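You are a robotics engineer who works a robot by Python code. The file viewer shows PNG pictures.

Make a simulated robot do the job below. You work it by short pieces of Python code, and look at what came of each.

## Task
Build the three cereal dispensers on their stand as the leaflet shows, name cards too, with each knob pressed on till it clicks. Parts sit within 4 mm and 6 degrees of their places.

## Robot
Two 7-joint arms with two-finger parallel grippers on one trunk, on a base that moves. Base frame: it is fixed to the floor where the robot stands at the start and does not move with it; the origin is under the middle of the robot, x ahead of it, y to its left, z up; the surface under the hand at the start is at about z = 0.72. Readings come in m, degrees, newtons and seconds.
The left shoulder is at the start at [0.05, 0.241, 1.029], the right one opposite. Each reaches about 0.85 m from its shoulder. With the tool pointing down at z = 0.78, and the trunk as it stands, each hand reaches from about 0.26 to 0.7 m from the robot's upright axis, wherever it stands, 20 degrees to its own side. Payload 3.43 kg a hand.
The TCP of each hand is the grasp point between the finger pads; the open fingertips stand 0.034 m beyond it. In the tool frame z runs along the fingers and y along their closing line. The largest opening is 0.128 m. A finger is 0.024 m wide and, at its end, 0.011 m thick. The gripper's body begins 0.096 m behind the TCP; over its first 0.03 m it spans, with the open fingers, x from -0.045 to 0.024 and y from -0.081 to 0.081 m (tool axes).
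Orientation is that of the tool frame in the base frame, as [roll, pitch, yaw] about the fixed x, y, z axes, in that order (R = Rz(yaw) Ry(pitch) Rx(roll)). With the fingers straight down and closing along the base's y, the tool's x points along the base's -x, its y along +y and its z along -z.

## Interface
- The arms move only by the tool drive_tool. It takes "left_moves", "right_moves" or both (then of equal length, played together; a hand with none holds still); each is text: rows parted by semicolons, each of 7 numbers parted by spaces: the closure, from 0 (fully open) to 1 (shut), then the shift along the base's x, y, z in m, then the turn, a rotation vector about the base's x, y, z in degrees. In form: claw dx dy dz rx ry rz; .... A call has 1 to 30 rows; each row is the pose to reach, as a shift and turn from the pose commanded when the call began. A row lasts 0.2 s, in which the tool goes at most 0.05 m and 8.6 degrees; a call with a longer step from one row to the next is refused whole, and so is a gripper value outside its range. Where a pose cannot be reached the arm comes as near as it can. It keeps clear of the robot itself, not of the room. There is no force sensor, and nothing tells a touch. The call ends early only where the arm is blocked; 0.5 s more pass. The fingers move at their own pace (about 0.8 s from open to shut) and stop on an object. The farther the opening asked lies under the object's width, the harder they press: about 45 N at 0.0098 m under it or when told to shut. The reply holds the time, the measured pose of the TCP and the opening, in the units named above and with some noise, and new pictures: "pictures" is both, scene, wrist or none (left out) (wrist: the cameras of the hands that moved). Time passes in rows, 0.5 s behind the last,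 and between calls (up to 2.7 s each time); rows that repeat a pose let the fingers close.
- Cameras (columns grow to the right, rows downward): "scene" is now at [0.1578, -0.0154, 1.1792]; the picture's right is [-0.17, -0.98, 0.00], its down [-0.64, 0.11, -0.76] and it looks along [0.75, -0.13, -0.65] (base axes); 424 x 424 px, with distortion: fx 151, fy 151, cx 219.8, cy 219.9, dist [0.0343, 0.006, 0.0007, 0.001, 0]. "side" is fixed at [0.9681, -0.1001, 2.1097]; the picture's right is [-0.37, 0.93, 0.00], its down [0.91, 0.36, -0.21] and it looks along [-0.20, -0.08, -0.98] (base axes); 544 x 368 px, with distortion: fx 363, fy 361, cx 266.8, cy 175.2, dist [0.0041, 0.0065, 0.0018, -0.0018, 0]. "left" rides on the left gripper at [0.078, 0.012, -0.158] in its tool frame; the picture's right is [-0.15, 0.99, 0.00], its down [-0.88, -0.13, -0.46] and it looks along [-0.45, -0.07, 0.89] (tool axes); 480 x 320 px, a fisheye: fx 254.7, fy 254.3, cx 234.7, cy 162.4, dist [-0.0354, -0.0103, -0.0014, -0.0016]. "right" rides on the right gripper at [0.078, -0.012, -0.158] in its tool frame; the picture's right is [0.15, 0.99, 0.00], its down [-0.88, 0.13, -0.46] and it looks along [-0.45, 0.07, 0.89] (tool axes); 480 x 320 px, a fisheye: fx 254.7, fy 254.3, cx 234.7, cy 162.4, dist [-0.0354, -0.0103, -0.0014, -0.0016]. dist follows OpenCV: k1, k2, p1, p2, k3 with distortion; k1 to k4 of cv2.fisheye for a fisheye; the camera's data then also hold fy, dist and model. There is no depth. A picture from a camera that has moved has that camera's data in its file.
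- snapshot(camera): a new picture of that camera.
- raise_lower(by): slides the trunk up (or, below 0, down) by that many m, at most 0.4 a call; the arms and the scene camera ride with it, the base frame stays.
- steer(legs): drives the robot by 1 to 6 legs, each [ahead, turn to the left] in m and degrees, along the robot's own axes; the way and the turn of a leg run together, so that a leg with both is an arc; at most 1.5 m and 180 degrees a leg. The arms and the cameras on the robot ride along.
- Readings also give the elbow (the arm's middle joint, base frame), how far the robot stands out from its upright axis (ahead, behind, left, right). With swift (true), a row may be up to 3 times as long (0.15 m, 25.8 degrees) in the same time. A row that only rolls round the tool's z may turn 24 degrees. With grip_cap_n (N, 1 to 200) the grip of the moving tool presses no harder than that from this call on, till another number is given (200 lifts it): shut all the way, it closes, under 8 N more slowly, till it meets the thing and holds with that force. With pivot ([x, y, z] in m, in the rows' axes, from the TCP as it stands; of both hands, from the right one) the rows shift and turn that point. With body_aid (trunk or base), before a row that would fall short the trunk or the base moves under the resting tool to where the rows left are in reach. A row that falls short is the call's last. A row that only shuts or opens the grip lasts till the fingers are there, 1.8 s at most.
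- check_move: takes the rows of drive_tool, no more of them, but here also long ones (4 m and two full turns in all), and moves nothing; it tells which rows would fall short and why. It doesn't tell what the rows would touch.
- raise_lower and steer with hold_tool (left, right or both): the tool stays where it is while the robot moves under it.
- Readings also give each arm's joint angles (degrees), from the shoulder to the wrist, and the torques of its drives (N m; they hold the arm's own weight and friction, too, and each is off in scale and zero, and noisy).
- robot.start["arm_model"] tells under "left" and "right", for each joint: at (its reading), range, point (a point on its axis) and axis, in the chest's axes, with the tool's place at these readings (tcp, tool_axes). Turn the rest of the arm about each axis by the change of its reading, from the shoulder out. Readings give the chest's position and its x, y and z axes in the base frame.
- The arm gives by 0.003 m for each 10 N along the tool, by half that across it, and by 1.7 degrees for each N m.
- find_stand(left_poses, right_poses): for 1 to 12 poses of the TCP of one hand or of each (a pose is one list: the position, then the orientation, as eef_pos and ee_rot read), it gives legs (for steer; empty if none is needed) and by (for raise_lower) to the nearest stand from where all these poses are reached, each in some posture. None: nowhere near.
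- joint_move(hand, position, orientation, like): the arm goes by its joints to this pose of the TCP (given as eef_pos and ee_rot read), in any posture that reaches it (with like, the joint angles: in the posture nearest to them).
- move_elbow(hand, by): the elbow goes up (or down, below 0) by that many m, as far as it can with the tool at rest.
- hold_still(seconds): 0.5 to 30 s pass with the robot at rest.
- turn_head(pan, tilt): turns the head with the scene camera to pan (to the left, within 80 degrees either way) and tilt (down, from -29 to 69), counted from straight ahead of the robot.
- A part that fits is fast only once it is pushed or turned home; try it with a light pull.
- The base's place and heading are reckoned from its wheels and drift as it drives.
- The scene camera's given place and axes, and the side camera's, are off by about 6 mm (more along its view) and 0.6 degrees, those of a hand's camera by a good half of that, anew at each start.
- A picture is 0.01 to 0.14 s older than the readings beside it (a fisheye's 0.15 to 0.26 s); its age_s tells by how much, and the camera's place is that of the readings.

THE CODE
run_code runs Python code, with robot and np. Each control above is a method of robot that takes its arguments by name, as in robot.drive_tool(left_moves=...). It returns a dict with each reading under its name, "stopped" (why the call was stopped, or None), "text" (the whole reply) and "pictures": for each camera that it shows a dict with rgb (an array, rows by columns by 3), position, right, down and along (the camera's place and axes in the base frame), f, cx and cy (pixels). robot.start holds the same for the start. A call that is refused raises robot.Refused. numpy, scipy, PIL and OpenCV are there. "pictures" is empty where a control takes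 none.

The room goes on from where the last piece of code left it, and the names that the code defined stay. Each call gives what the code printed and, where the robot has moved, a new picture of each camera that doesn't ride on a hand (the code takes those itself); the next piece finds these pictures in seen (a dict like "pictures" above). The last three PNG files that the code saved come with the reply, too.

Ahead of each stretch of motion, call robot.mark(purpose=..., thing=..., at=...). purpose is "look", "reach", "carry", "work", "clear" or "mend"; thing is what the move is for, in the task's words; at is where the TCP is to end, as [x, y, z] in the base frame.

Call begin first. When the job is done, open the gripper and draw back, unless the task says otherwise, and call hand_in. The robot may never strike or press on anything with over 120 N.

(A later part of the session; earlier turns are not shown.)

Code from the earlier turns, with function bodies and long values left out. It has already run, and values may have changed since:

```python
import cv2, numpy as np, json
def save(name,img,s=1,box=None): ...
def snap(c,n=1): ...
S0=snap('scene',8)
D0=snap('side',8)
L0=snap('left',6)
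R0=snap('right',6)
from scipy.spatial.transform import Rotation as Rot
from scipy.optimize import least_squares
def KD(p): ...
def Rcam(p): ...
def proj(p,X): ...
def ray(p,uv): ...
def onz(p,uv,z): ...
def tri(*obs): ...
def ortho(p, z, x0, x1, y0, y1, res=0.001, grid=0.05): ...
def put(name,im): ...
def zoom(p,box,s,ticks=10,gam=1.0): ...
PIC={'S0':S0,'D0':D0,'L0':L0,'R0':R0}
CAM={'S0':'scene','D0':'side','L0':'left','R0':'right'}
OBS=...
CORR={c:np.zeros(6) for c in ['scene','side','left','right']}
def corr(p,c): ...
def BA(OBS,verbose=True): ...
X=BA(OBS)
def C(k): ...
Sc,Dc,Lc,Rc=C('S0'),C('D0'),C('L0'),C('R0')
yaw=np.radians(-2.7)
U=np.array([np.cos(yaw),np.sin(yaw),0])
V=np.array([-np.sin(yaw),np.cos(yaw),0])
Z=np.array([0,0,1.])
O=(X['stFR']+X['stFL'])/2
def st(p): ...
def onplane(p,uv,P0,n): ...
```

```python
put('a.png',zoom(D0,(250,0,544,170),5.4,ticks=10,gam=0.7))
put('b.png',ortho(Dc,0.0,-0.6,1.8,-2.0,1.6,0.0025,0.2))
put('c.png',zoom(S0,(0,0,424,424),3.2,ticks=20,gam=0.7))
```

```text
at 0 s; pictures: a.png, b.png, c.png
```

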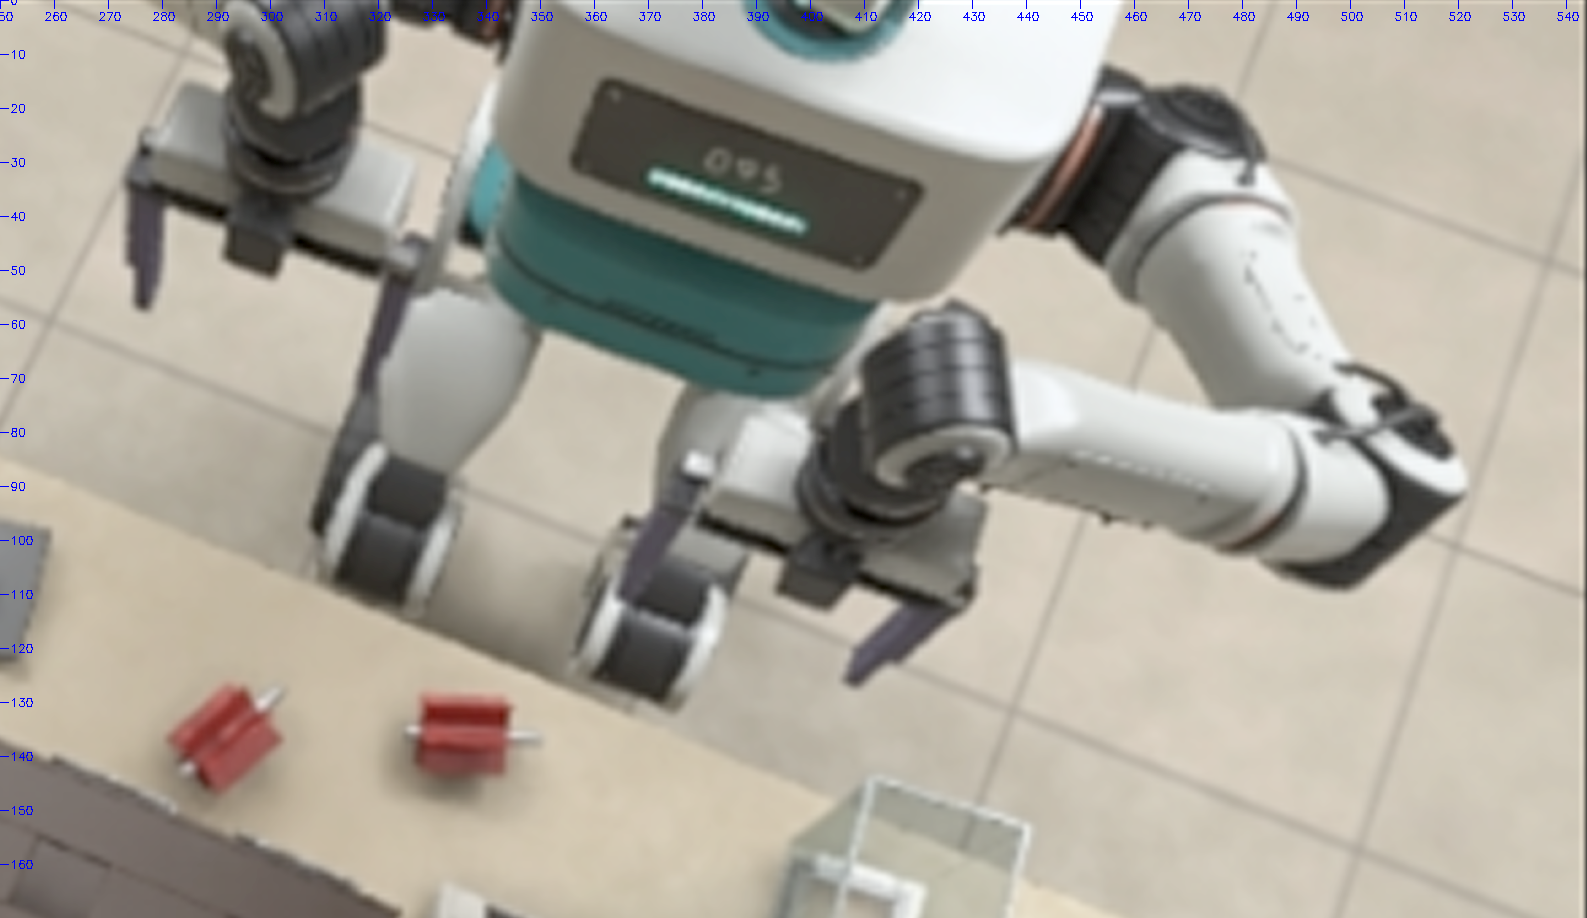

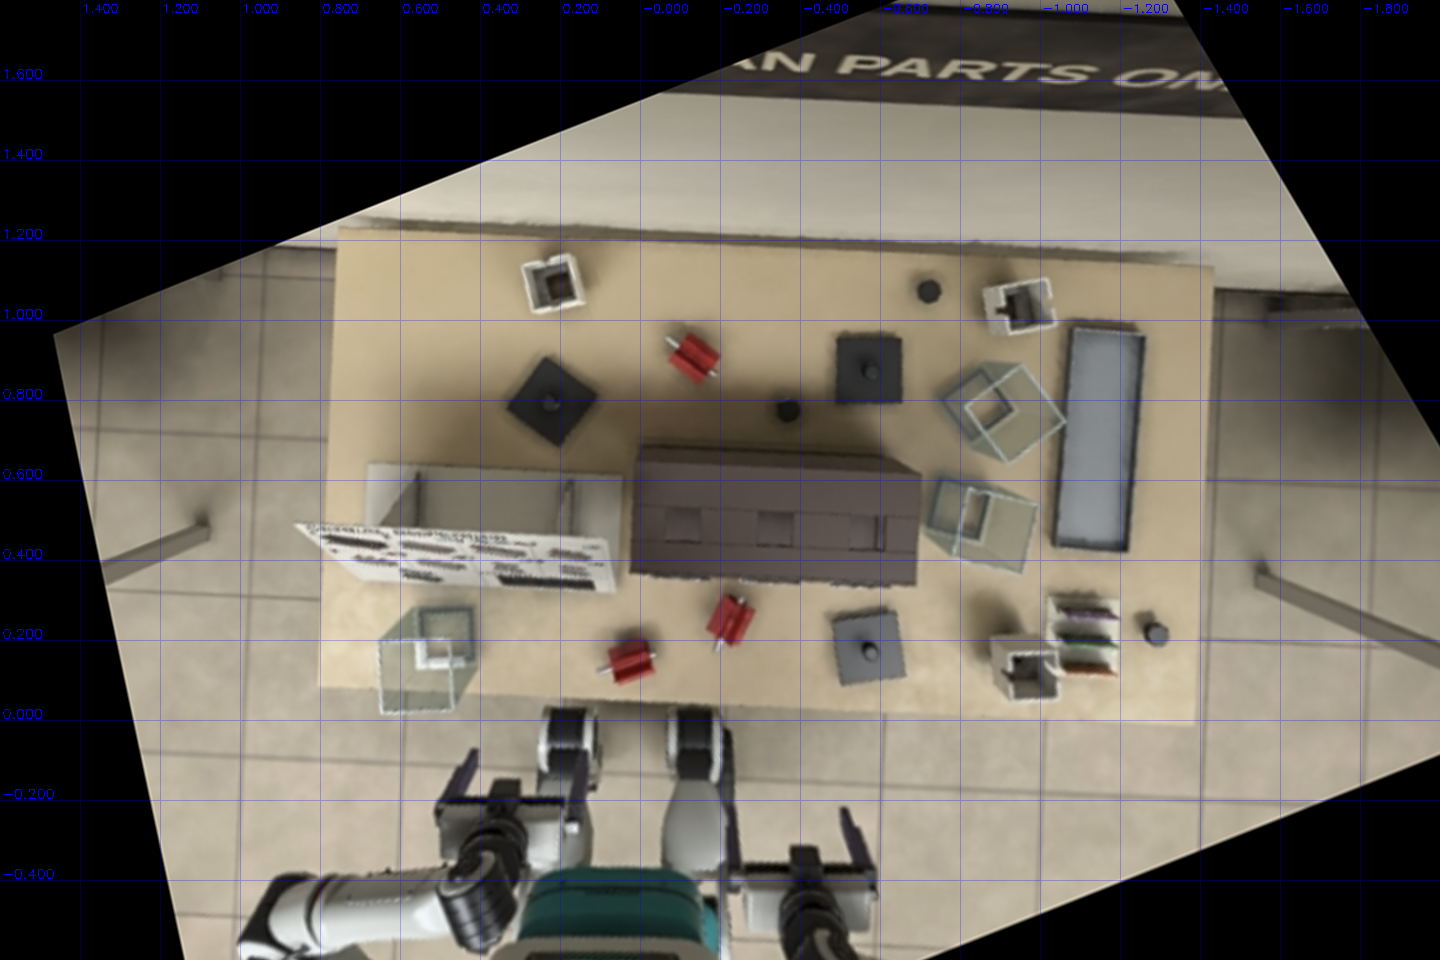

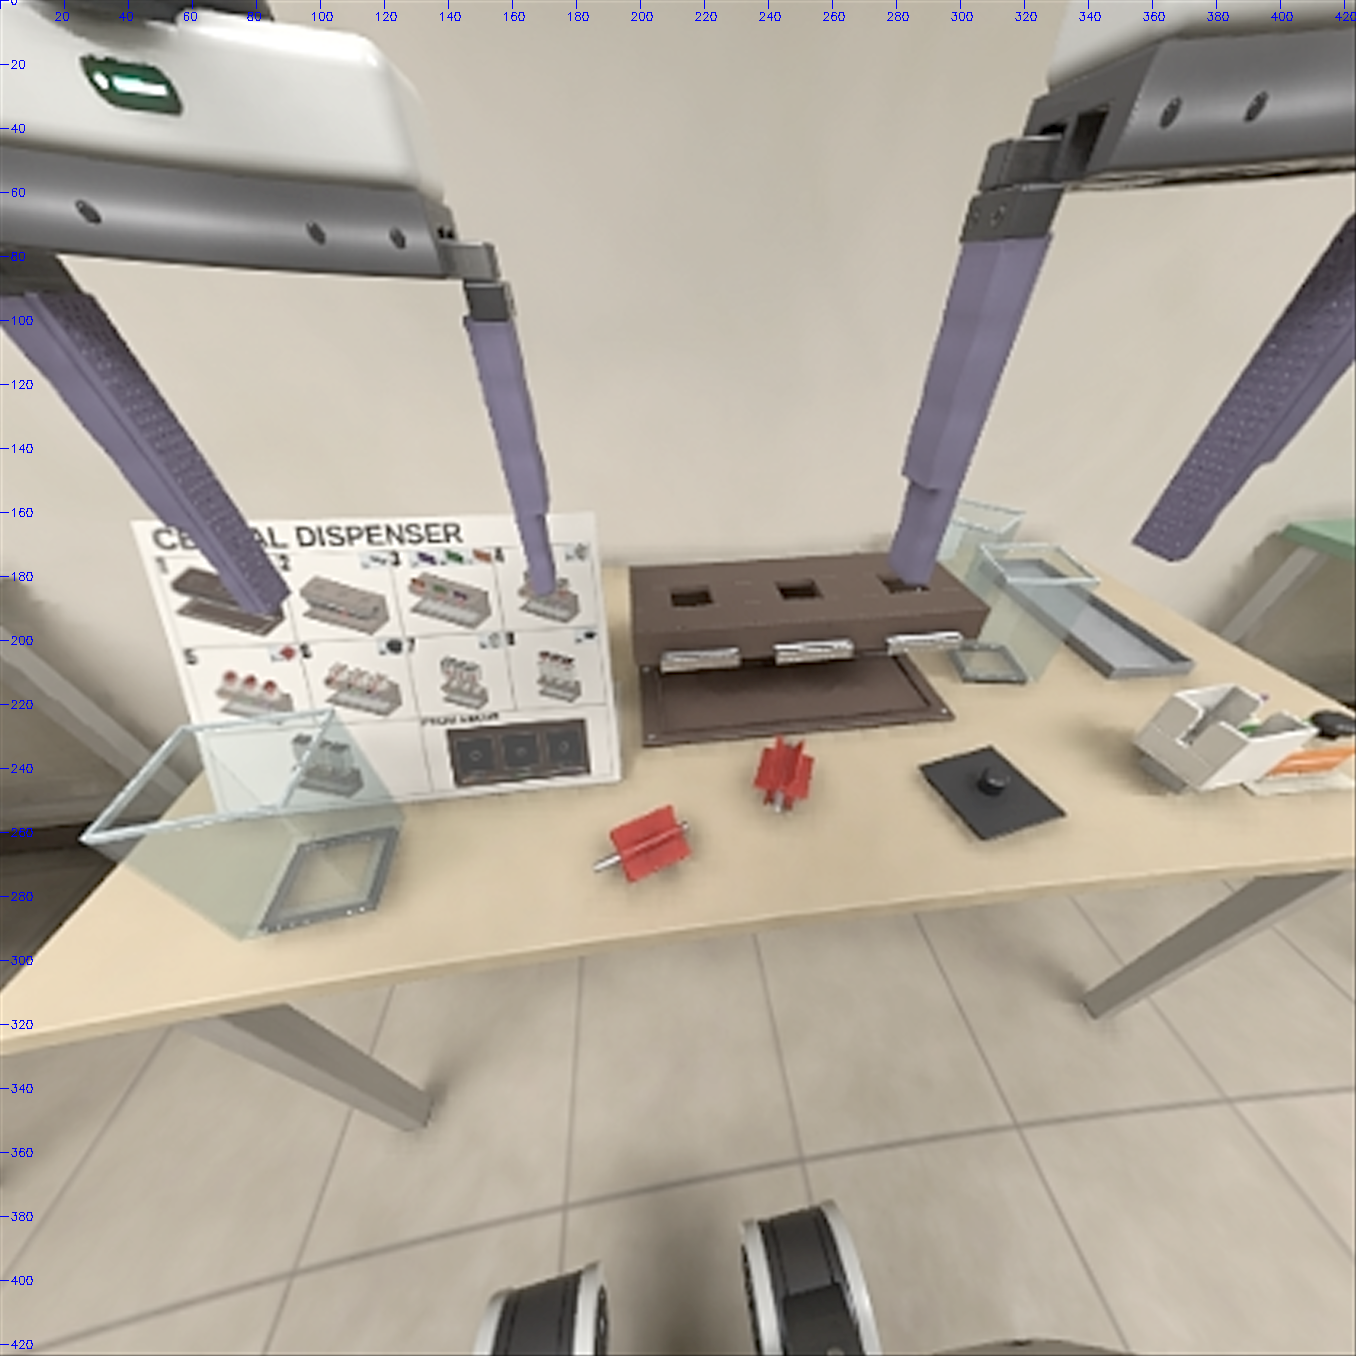

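```python
AM=robot.start['arm_model']
def fk(hand,q,full=False):
    m=AM[hand]; R=np.eye(3); t=np.zeros(3); pts=[];axs=[]
    for i in range(7):
        a=np.array(m['axis'][i]);a=a/np.linalg.norm(a); p=np.array(m['point'][i])
        pts.append(R@p+t); axs.append(R@a)
        Ri=Rot.from_rotvec(a*np.radians(q[i]-m['at'][i])).as_matrix()
        t=t+R@(p-Ri@p); R=R@Ri
    T=R@np.array(m['tcp'])+t; Rt=R@np.array(m['tool_axes']).T
    return (T,Rt,np.array(pts),np.array(axs)) if full else (T,Rt)
print(fk('left',robot.start['left_joint angles'])[0]+robot.start['chest position'])
for h in AM:
    p=np.array(AM[h]['point']); print(np.linalg.norm(p[3]-p[1]),np.linalg.norm(p[5]-p[3]),np.linalg.norm(np.array(AM[h]['tcp'])-p[5]))
R0m=Rot.from_euler('xyz',[180,0,180],degrees=True).as_matrix()
def rz(a): return Rot.from_euler('z',a,degrees=True).as_matrix()
def ry(a): return Rot.from_euler('y',a,degrees=True).as_matrix()
def rx(a): return Rot.from_euler('x',a,degrees=True).as_matrix()
def ori(yaw=0,tilt=0,roll=0):
    # tilt>0: fingers point forward along heading yaw; roll about the fingers' axis (as seen from above, ccw)
    return rz(yaw)@ry(-tilt)@rz(roll)@R0m
def eul(R): return Rot.from_matrix(R).as_euler('xyz',degrees=True).round(2).tolist()
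print(ori(0,30)[:,2])
def fs(hand,*poses):
    kw={hand+'_poses':[list(map(float,p))+eul(R) for p,R in poses]}
    try: return robot.find_stand(**kw)['text']
    except Exception as e: return repr(e)
for t in (0,30,45,60):
    print(t,'hC',fs('left',((1.042,0.093,0.81),ori(0,t))))
    print(t,'hB',fs('right',((1.01,-0.63,0.81),ori(0,t))))
    print(t,'knB',fs('right',((1.035,-0.50,0.76),ori(0,t))))
print(onz(Dc,(365,67),0.72),onz(Dc,(388,32),1.03),onz(Dc,(390,52),0.9))
put('a.png',zoom(R0,(230,0,480,90),6,gam=0.7))
```

```text
[0.4321 0.0907 1.0713]
0.3106019156412272 0.3006603731787746 0.23600004237287758
0.310682538936452 0.3006990023262465 0.236
[ 0.5    0.    -0.866]
0 hC legs: [[0.0, 42.0], [1.009, 0.0], [0.0, -132.0]]
by: 0.0
0 hB legs: [[0.0, -59.0], [1.312, 0.0], [0.0, 149.0]]
by: 0.0
0 knB legs: [[0.0, -56.3], [1.3521, 0.0], [0.0, 146.3]]
by: 0.0
30 hC legs: [[0.0, 26.6], [0.1677, 0.0], [0.0, -86.6]]
by: 0.0
30 hB legs: [[0.0, -71.6], [0.4743, 0.0], [0.0, 131.6]]
by: -0.1
30 knB legs: [[0.0, -68.2], [0.4039, 0.0], [0.0, 128.2]]
by: -0.1
45 hC legs: [[0.15, 0.0], [0.0, -60.0]]
by: -0.1
45 hB legs: [[0.0, -68.2], [0.4039, 0.0], [0.0, 128.2]]
by: -0.1
45 knB legs: [[0.0, -68.2], [0.4039, 0.0], [0.0, 128.2]]
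by: -0.1
60 hC legs: [[0.0, 26.6], [0.1677, 0.0], [0.0, -86.6]]
by: 0.0
60 hB legs: [[0.0, -68.2], [0.4039, 0.0], [0.0, 98.2]]
by: 0.0
60 knB legs: [[0.0, -56.3], [0.2704, 0.0], [0.0, 116.3]]
by: -0.1
[ 0.0924 -0.0053  0.72  ] [0.1363 0.0042 1.03  ] [0.1135 0.049  0.9   ]
at 0 s; pictures: scene, side, a.png
```

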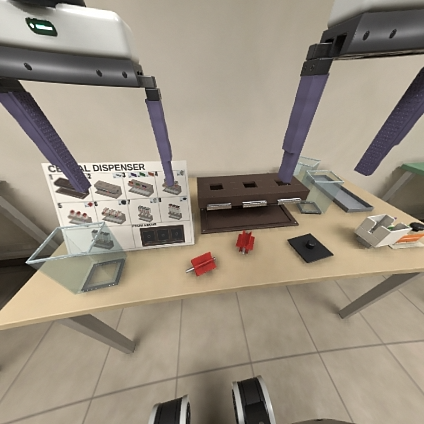

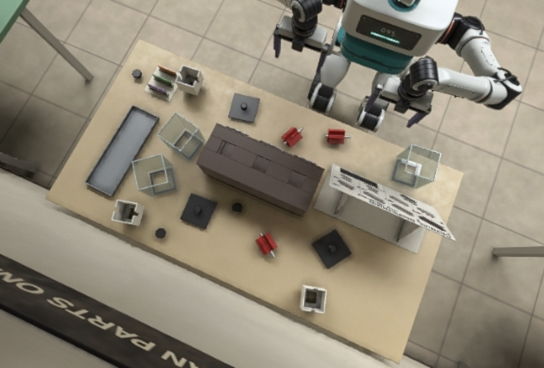

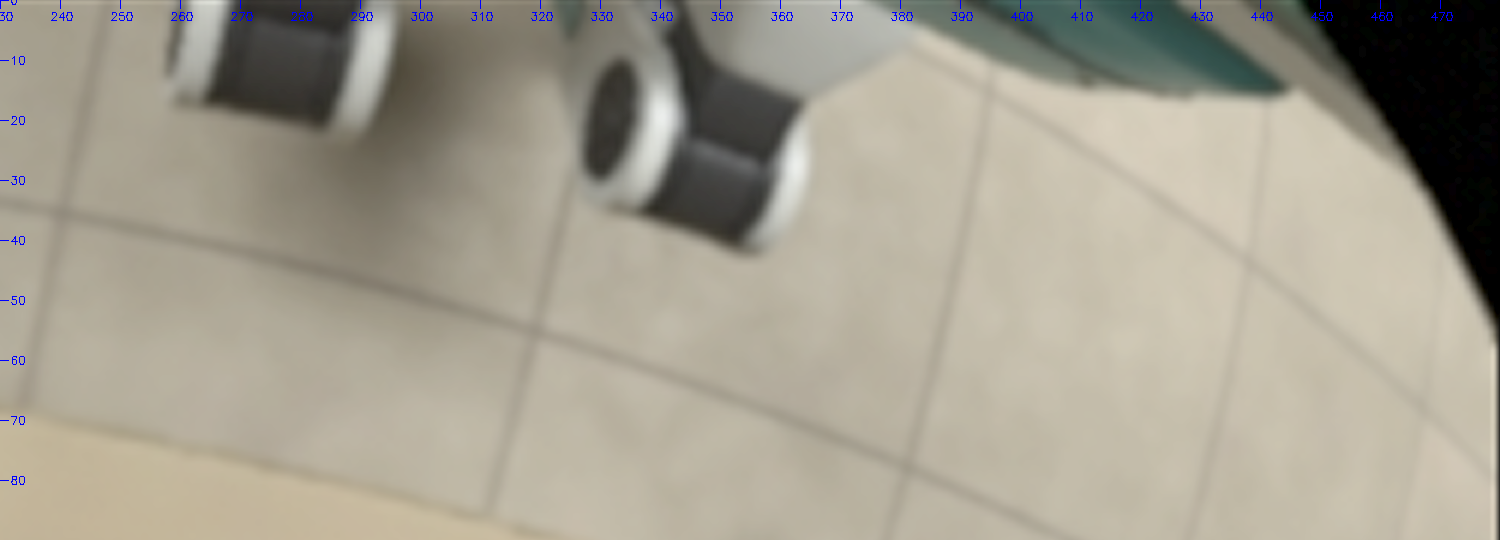

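```python
LO={h:np.array(AM[h]['range'])[:,0] for h in AM}; HI={h:np.array(AM[h]['range'])[:,1] for h in AM}
_ax={h:[np.array(a)/np.linalg.norm(a) for a in AM[h]['axis']] for h in AM}
_pt={h:[np.array(a) for a in AM[h]['point']] for h in AM}
def _rod(a,t):
    K=np.array([[0,-a[2],a[1]],[a[2],0,-a[0]],[-a[1],a[0],0]]); return np.eye(3)+np.sin(t)*K+(1-np.cos(t))*K@K
def fk(hand,q,full=False):
    m=AM[hand]; R=np.eye(3); t=np.zeros(3); pts=[];axs=[]
    for i in range(7):
        a=_ax[hand][i]; p=_pt[hand][i]
        pts.append(R@p+t); axs.append(R@a)
        Ri=_rod(a,np.radians(q[i]-m['at'][i]))
        t=t+R@(p-Ri@p); R=R@Ri
    T=R@np.array(m['tcp'])+t; Rt=R@np.array(m['tool_axes']).T
    return (T,Rt,np.array(pts),np.array(axs)) if full else (T,Rt)
def ik(hand,p,R,q0,it=60,center=0.0):
    q=np.array(q0,float); mid=(LO[hand]+HI[hand])/2; half=(HI[hand]-LO[hand])/2
    for k in range(it):
        T,Rt,pts,axs=fk(hand,q,True)
        e=np.concatenate([p-T,0.3*Rot.from_matrix(R@Rt.T).as_rotvec()])
        if np.linalg.norm(e)<2e-4 and (center==0 or k>it*0.6): break
        J=np.vstack([np.cross(axs,T-pts).T,0.3*axs.T])
        for rep in range(2):
            Ji=J.T@np.linalg.inv(J@J.T+1e-4*np.eye(6)); dq=Ji@e
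            if center and k<it*0.6: dq+=(np.eye(7)-Ji@J)@(-center*((q-mid)/half)**5)
            blk=((q>=HI[hand]-1e-6)&(dq>0))|((q<=LO[hand]+1e-6)&(dq<0))
            if not blk.any(): break
            J=J.copy(); J[:,blk]=0
        s=np.abs(dq).max()
        if s>0.3: dq*=0.3/s
        q=np.clip(q+np.degrees(dq),LO[hand],HI[hand])
    T,Rt=fk(hand,q); err=np.linalg.norm(np.concatenate([p-T,0.3*Rot.from_matrix(R@Rt.T).as_rotvec()]))
    return q,err
def tochest(base,p,R):
    B=rz(base[2]); return B.T@(np.array(p,float)-[base[0],base[1],base[3]]),B.T@R
def reach(hand,base,p,R,seeds=None):
    pc,Rc_=tochest(base,p,R); best=None
    for s in (seeds or [[60,30,-50,70,-40,70,j] for j in (-100,0,100)]+[[90,60,-80,60,-20,80,-60],[20,50,-30,90,40,60,0]]):
        q,e=ik(hand,pc,Rc_,s,50,0.3); m=min((q-LO[hand]).min(),(HI[hand]-q).min())
        sc=(e>0.002)*(1000+e*1000)-m
        if best is None or sc<best[0]: best=(sc,q,e,m)
    _,q,e,m=best; el=rz(base[2])@fk(hand,q,True)[2][3]+[base[0],base[1],base[3]]
    return 'err %.3f m %.0f q %s el %s'%(e,m,q.round(0).astype(int).tolist(),el.round(2).tolist())
for b in [(0.135,-0.36,0,1.03),(0.135,-0.36,20,1.03),(0.135,-0.45,0,1.03),(0.135,-0.45,15,1.03)]:
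    print(b)
    print(' tray',reach('right',b,(0.788,-0.84,0.765),ori(-5,0)))
    print(' tray15',reach('right',b,(0.788,-0.84,0.765),ori(-5,15)))
    print(' trayput',reach('right',b,(0.53,-0.23,0.765),ori(-92.7,0)))
    print(' traypush',reach('right',b,(0.575,-0.23,0.775),ori(-2.7,40,-90)))
    print(' card45',reach('right',b,(0.40,-0.755,0.78),ori(-2.7,45)))
    print(' card30',reach('right',b,(0.40,-0.755,0.78),ori(-2.7,25)))
    print(' cardput',reach('right',b,(0.59,-0.1,0.89),ori(-2.7,45)))
    print(' cardput',reach('right',b,(0.58,-0.37,0.89),ori(-2.7,45)))
    print(' knobput',reach('right',b,(0.60,-0.37,0.92),ori(-2.7,90)))
    print(' knobput',reach('right',b,(0.61,-0.1,0.92),ori(-2.7,90)))
r=robot.check_move(right_moves='0 0.1 0 -0.2 0 0 0'); print(r['text']); print(r.keys())
print('cards',[tri((Sc,a),(Dc,b)) for a,b in [((402,234.6),(175.7,72.7))]], tri((Rc,(20.7,93.5)),(Dc,(157.3,64.8))),tri((Rc,(21.5,109.8)),(Dc,(152,73.8))),tri((Rc,(22.8,124.5)),(Dc,(146.7,83.5))))
```

```text
(0.135, -0.36, 0, 1.03)
 tray err 0.035 m 3 q [86, 24, -52, 5, 52, -88, -15] el [0.48, -0.71, 1.02]
 tray15 err 0.000 m 33 q [73, 38, -49, 37, 58, -82, -3] el [0.43, -0.78, 0.97]
 trayput err 0.000 m 12 q [93, -11, -99, 75, -85, 82, -2] el [0.49, -0.52, 1.04]
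 traypush err 0.000 m 7 q [97, -16, -109, 92, -121, 85, 27] el [0.48, -0.5, 1.06]
 card45 err 0.043 m 0 q [48, 130, -100, 144, -28, -12, 112] el [0.05, -0.85, 1.15]
 card30 err 0.028 m 0 q [49, 124, -73, 144, -105, 40, -145] el [0.07, -0.87, 1.14]
 cardput err 0.097 m 0 q [87, -23, -80, 73, 40, -104, 99] el [0.46, -0.46, 1.02]
 cardput err 0.000 m 22 q [120, 10, -108, 122, -113, 83, -62] el [0.46, -0.63, 1.18]
 knobput err 0.000 m 20 q [18, 1, -61, 124, 120, 80, -131] el [0.29, -0.59, 0.74]
 knobput err 0.084 m 0 q [59, -23, -88, 78, 147, 102, -101] el [0.42, -0.46, 0.89]
(0.135, -0.36, 20, 1.03)
 tray err 0.000 m 0 q [60, 58, -24, 38, -132, 100, 172] el [0.5, -0.76, 0.96]
 tray15 err 0.000 m 21 q [-45, 106, 19, 66, 111, -56, 6] el [0.44, -0.82, 1.08]
 trayput err 0.000 m 36 q [96, 15, -102, 98, -86, 79, 14] el [0.57, -0.52, 1.06]
 traypush err 0.000 m 25 q [104, 2, -116, 109, -116, 88, 43] el [0.55, -0.46, 1.1]
 card45 err 0.022 m 0 q [23, 140, -129, 144, -91, -49, 170] el [0.24, -0.8, 1.24]
 card30 err 0.031 m 0 q [-52, 7, 87, 144, 76, -98, -10] el [0.06, -0.71, 0.84]
 cardput err 0.000 m 7 q [108, -16, -104, 77, 70, -94, 113] el [0.49, -0.38, 1.12]
 cardput err 0.000 m 6 q [125, 28, -114, 138, -110, 92, -49] el [0.53, -0.61, 1.18]
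 knobput err 0.000 m 6 q [4, 7, -48, 138, 109, 82, -135] el [0.31, -0.58, 0.72]
 knobput err 0.000 m 1 q [43, -22, -67, 76, -60, -100, 69] el [0.4, -0.37, 0.83]
(0.135, -0.45, 0, 1.03)
 tray err 0.013 m 17 q [81, 21, -48, 19, 50, -93, -2] el [0.48, -0.79, 1.0]
 tray15 err 0.000 m 28 q [67, 35, -46, 54, 53, -87, 13] el [0.43, -0.86, 0.94]
 trayput err 0.040 m 0 q [92, -23, -100, 57, -82, 81, -4] el [0.46, -0.55, 1.04]
 traypush err 0.030 m 0 q [57, -23, -77, 78, 12, -102, 172] el [0.42, -0.55, 0.88]
 card45 err 0.101 m 0 q [30, 112, -97, 144, -52, -33, 132] el [0.13, -0.99, 1.11]
 card30 err 0.076 m 0 q [59, 98, -71, 144, -108, 66, -128] el [0.17, -1.0, 1.05]
 cardput err 0.177 m 0 q [100, -23, -91, 68, 56, -90, 109] el [0.46, -0.55, 1.08]
 cardput err 0.000 m 17 q [116, -6, -104, 105, 69, -86, 116] el [0.46, -0.64, 1.16]
 knobput err 0.000 m 13 q [30, -10, -71, 107, -59, -90, 57] el [0.34, -0.62, 0.77]
 knobput err 0.189 m 0 q [56, -23, -89, 73, 143, 99, -106] el [0.42, -0.55, 0.88]
(0.135, -0.45, 15, 1.03)
 tray err 0.000 m 5 q [87, 57, -90, 50, -90, 87, -167] el [0.49, -0.86, 1.02]
 tray15 err 0.000 m 17 q [86, 70, -91, 74, -97, 71, -155] el [0.44, -0.91, 1.02]
 trayput err 0.000 m 15 q [92, -8, -98, 69, -85, 83, 5] el [0.52, -0.53, 1.04]
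 traypush err 0.000 m 7 q [97, -16, -110, 82, -117, 88, 30] el [0.5, -0.5, 1.06]
 card45 err 0.090 m 0 q [62, 147, -146, 144, -98, -25, 154] el [0.07, -0.9, 1.14]
 card30 err 0.100 m 0 q [19, 142, -79, 144, -57, 4, 172] el [0.23, -0.89, 1.25]
 cardput err 0.096 m 0 q [88, -23, -80, 60, -141, 103, -80] el [0.48, -0.46, 1.02]
 cardput err 0.000 m 27 q [123, 6, -111, 117, -105, 87, -52] el [0.51, -0.61, 1.19]
 knobput err 0.000 m 17 q [17, -6, -58, 118, -72, -87, 49] el [0.33, -0.6, 0.74]
 knobput err 0.070 m 0 q [72, -23, -93, 70, 164, 103, -88] el [0.46, -0.47, 0.94]
every row is in reach
dict_keys(['stopped', 'text', 'every row is in reach', 'pictures'])
cards [(array([ 0.4282, -0.7119,  0.7731]), [0.0022, 0.0022])] (array([ 0.4232, -0.7965,  0.7678]), [0.0001, 0.0001]) (array([ 0.4686, -0.7978,  0.7693]), [0.0007, 0.0007]) (array([ 0.5131, -0.8018,  0.7661]), [0.0004, 0.0004])
at 0 s; pictures: scene, side
```

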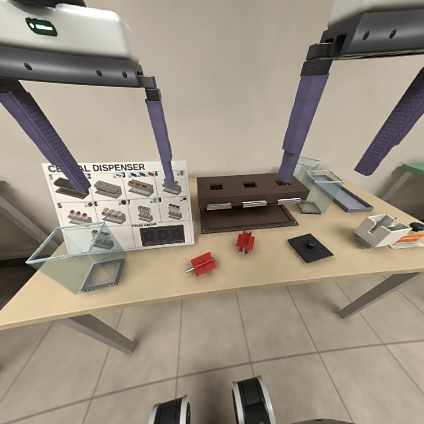

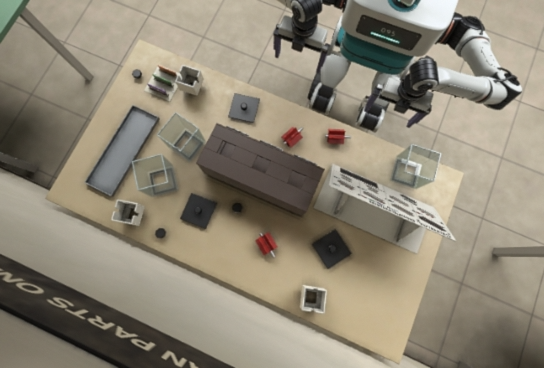

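```python
q0R=robot.start['right_joint angles']; q0L=robot.start['left_joint angles']
seedsR=[[100,40,-90,80,-80,90,j] for j in (-120,0,120)]
for b in [(0.10,-0.33,20,1.03),(0.14,-0.33,15,1.03),(0.14,-0.33,25,1.03)]:
    print(b)
    for nm,p,R in [('tray10',(0.783,-0.84,0.765),ori(-5,10)),('tray20',(0.777,-0.84,0.765),ori(-5,20)),('tray20f',(0.777,-0.84,0.765),ori(-5,20,180)),
      ('trayput',(0.53,-0.22,0.765),ori(-92.7,15)),('traypush',(0.575,-0.23,0.775),ori(-2.7,40,-90)),
      ('cardpick-90',(0.425,-0.755,0.79),ori(-92.7,0)),('cardpick90',(0.425,-0.755,0.79),ori(87.3,0)),
      ('cardL-90',(0.607,-0.1,0.92),ori(-92.7,0)),('cardL90',(0.607,-0.1,0.92),ori(87.3,0)),('cardR90',(0.595,-0.37,0.92),ori(87.3,0)),('cardR-90',(0.595,-0.37,0.92),ori(-92.7,0)),
      ('hA',(0.446,-0.637,0.82),ori(-90,0)),('hAput',(0.68,-0.238,0.95),ori(-2.7,0))]:
        print('  ',nm,reach('right',b,p,R,seedsR))
```

```text
(0.1, -0.33, 20, 1.03)
   tray10 err 0.000 m 0 q [93, 67, -108, 35, -76, 73, 172] el [0.46, -0.75, 1.03]
   tray20 err 0.012 m 0 q [88, 82, -97, 63, -90, 62, -172] el [0.39, -0.8, 1.03]
   tray20f err 0.000 m 51 q [76, 80, -82, 58, -90, 64, 3] el [0.4, -0.8, 1.02]
   trayput err 0.000 m 25 q [98, 7, -108, 82, -78, 90, 5] el [0.52, -0.45, 1.07]
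   traypush err 0.000 m 29 q [104, 10, -117, 111, -120, 86, 39] el [0.53, -0.47, 1.09]
   cardpick-90 err 0.000 m 13 q [64, 133, -80, 131, -83, 71, -69] el [0.15, -0.83, 1.12]
   cardpick90 err 0.000 m 13 q [63, 133, -80, 131, -82, 71, 111] el [0.15, -0.82, 1.12]
   cardL-90 err 0.000 m 12 q [106, -11, -97, 36, -72, 97, -20] el [0.47, -0.37, 1.11]
   cardL90 err 0.000 m 11 q [109, -12, -104, 36, -65, 95, 159] el [0.47, -0.37, 1.12]
   cardR90 err 0.000 m 7 q [125, 42, -114, 100, -65, 87, 165] el [0.49, -0.65, 1.16]
   cardR-90 err 0.000 m 22 q [116, 44, -102, 100, -70, 93, -12] el [0.5, -0.65, 1.13]
   hA err 0.000 m 2 q [65, 116, -65, 142, -81, 84, -42] el [0.23, -0.84, 1.09]
   hAput err 0.000 m 17 q [111, 12, -101, 53, -70, 98, -117] el [0.52, -0.49, 1.14]
(0.14, -0.33, 15, 1.03)
   tray10 err 0.007 m 0 q [112, 61, -147, 46, -53, 64, 172] el [0.47, -0.77, 1.07]
   tray20 err 0.001 m 0 q [80, 80, -87, 68, -92, 64, -172] el [0.4, -0.82, 1.02]
   tray20f err 0.000 m 50 q [77, 80, -82, 67, -93, 65, 8] el [0.4, -0.82, 1.02]
   trayput err 0.000 m 23 q [98, 0, -107, 83, -77, 89, 8] el [0.54, -0.45, 1.07]
   traypush err 0.000 m 24 q [104, 1, -116, 111, -117, 86, 43] el [0.54, -0.46, 1.1]
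   cardpick-90 err 0.000 m 9 q [64, 132, -79, 135, -84, 72, -68] el [0.15, -0.83, 1.12]
   cardpick90 err 0.000 m 9 q [63, 132, -79, 135, -84, 71, 112] el [0.15, -0.83, 1.12]
   cardL-90 err 0.000 m 7 q [108, -16, -96, 40, -70, 96, -16] el [0.49, -0.38, 1.12]
   cardL90 err 0.000 m 6 q [111, -17, -105, 40, -61, 93, 162] el [0.49, -0.37, 1.13]
   cardR90 err 0.000 m 5 q [129, 35, -117, 104, -60, 81, 167] el [0.5, -0.65, 1.19]
   cardR-90 err 0.000 m 24 q [117, 38, -101, 104, -68, 91, -9] el [0.52, -0.66, 1.14]
   hA err 0.009 m 0 q [67, 111, -64, 144, -81, 87, -40] el [0.25, -0.86, 1.07]
   hAput err 0.000 m 19 q [113, 8, -100, 58, -67, 96, -113] el [0.53, -0.5, 1.15]
(0.14, -0.33, 25, 1.03)
   tray10 err 0.018 m 0 q [127, 81, -147, 50, -69, 70, 172] el [0.47, -0.78, 1.05]
   tray20 err 0.004 m 0 q [84, 98, -93, 75, -90, 61, -172] el [0.4, -0.82, 1.03]
   tray20f err 0.000 m 49 q [71, 98, -83, 74, -87, 60, 6] el [0.4, -0.82, 1.04]
   trayput err 0.000 m 27 q [100, 13, -108, 94, -77, 88, 16] el [0.58, -0.44, 1.07]
   traypush err 0.000 m 24 q [107, 10, -119, 120, -116, 89, 51] el [0.57, -0.43, 1.11]
   cardpick-90 err 0.009 m 0 q [83, 147, -90, 135, -88, 84, -74] el [0.14, -0.8, 1.06]
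   cardpick90 err 0.009 m 0 q [83, 147, -90, 135, -88, 84, 106] el [0.14, -0.8, 1.06]
   cardL-90 err 0.000 m 23 q [111, 2, -100, 60, -67, 92, -5] el [0.55, -0.39, 1.14]
   cardL90 err 0.000 m 3 q [120, -2, -119, 60, -49, 83, 169] el [0.52, -0.39, 1.18]
   cardR90 err 0.000 m 0 q [137, 48, -124, 114, -61, 83, 172] el [0.52, -0.66, 1.18]
   cardR-90 err 0.000 m 20 q [118, 53, -100, 114, -70, 95, -2] el [0.55, -0.67, 1.12]
   hA err 0.025 m 0 q [69, 132, -71, 144, -77, 81, -52] el [0.23, -0.82, 1.11]
   hAput err 0.000 m 20 q [115, 25, -102, 74, -68, 95, -105] el [0.57, -0.52, 1.15]
at 0 s; pictures: none, as the robot has not moved
```

```python
ST={'r':robot.start}
LOG=[]
def upd(r):
    if 'left_eef_pos' in r: ST['r']=r; LOG.append({k:v for k,v in r.items() if k not in('pictures','text')})
    if r.get('stopped'): print('STOPPED',r['stopped'])
    return r
def brief(r=None):
    r=r or ST['r']
    for h in('left','right'):
        print(h,r[h+'_eef_pos'],r[h+'_ee_rot'],'w',r[h+'_grip_width'],'q',r[h+'_joint angles'],'el',r[h+'_elbow'])
    print('base',r['robot x, y, heading'],'chest',r['chest position'],'t',r['clock'],'head',r['head pan, tilt'])
robot.mark(purpose='reach',thing='drip tray',at=[0.79,-0.72,0.77])
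r=upd(robot.steer(legs=[[0,-75.2],[0.348,0],[0,93]]))
print(r['text'])
```

```text
clock: 9.6
left_eef_pos: [0.4671, -0.1348, 1.0715]
left_ee_rot: [-180.0, 0.0, -163.6]
left_grip_width: 0.1283
left_joint angles: [118.0, 20.4, -77.5, 79.4, -66.0, 115.1, -112.6]
left_joint torques: [10.97, 0.3, 7.22, -2.81, -0.06, 0.04, 0.07]
left_elbow: [0.2819, 0.0613, 1.1732]
right_eef_pos: [0.5024, -0.4633, 1.0931]
right_ee_rot: [180.0, -0.1, -163.7]
right_grip_width: 0.1279
right_joint angles: [134.7, 45.8, -92.5, 95.3, -54.0, 115.2, -123.0]
right_joint torques: [10.1, -3.24, 3.6, -2.11, -0.04, 0.08, 0.04]
right_elbow: [0.4099, -0.7124, 1.1905]
trunk travel left (down, up): [-0.2, 0.201]
robot x, y, heading: [0.0761, -0.3415, 16.0]
stands out: [0.476, 0.28, 0.399, 0.513]
chest position: [0.0785, -0.3438, 1.0291]
chest axes: [[0.9595, 0.2818, 0.0], [-0.2818, 0.9595, 0.0001], [0.0, -0.0001, 1.0]]
head pan, tilt: [-10.0, 40.5]
at 10 s; pictures: scene, side
```

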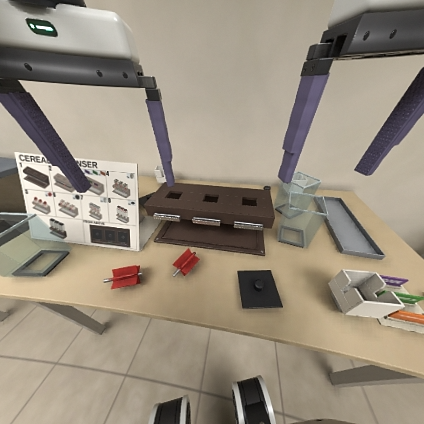

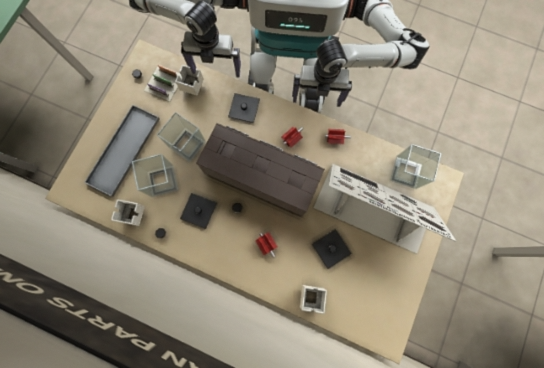

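```python
S1=snap('scene',8); D1=snap('side',6); L1=snap('left',6); R1=snap('right',6)
put('a.png',zoom(L1,(0,0,480,260),3.3,ticks=20,gam=0.8))
put('b.png',zoom(R1,(0,0,480,260),3.3,ticks=20,gam=0.8))
put('c.png',zoom(S1,(130,160,424,345),5.4,ticks=10,gam=0.7))
```

```text
at 10 s; pictures: a.png, b.png, c.png
```

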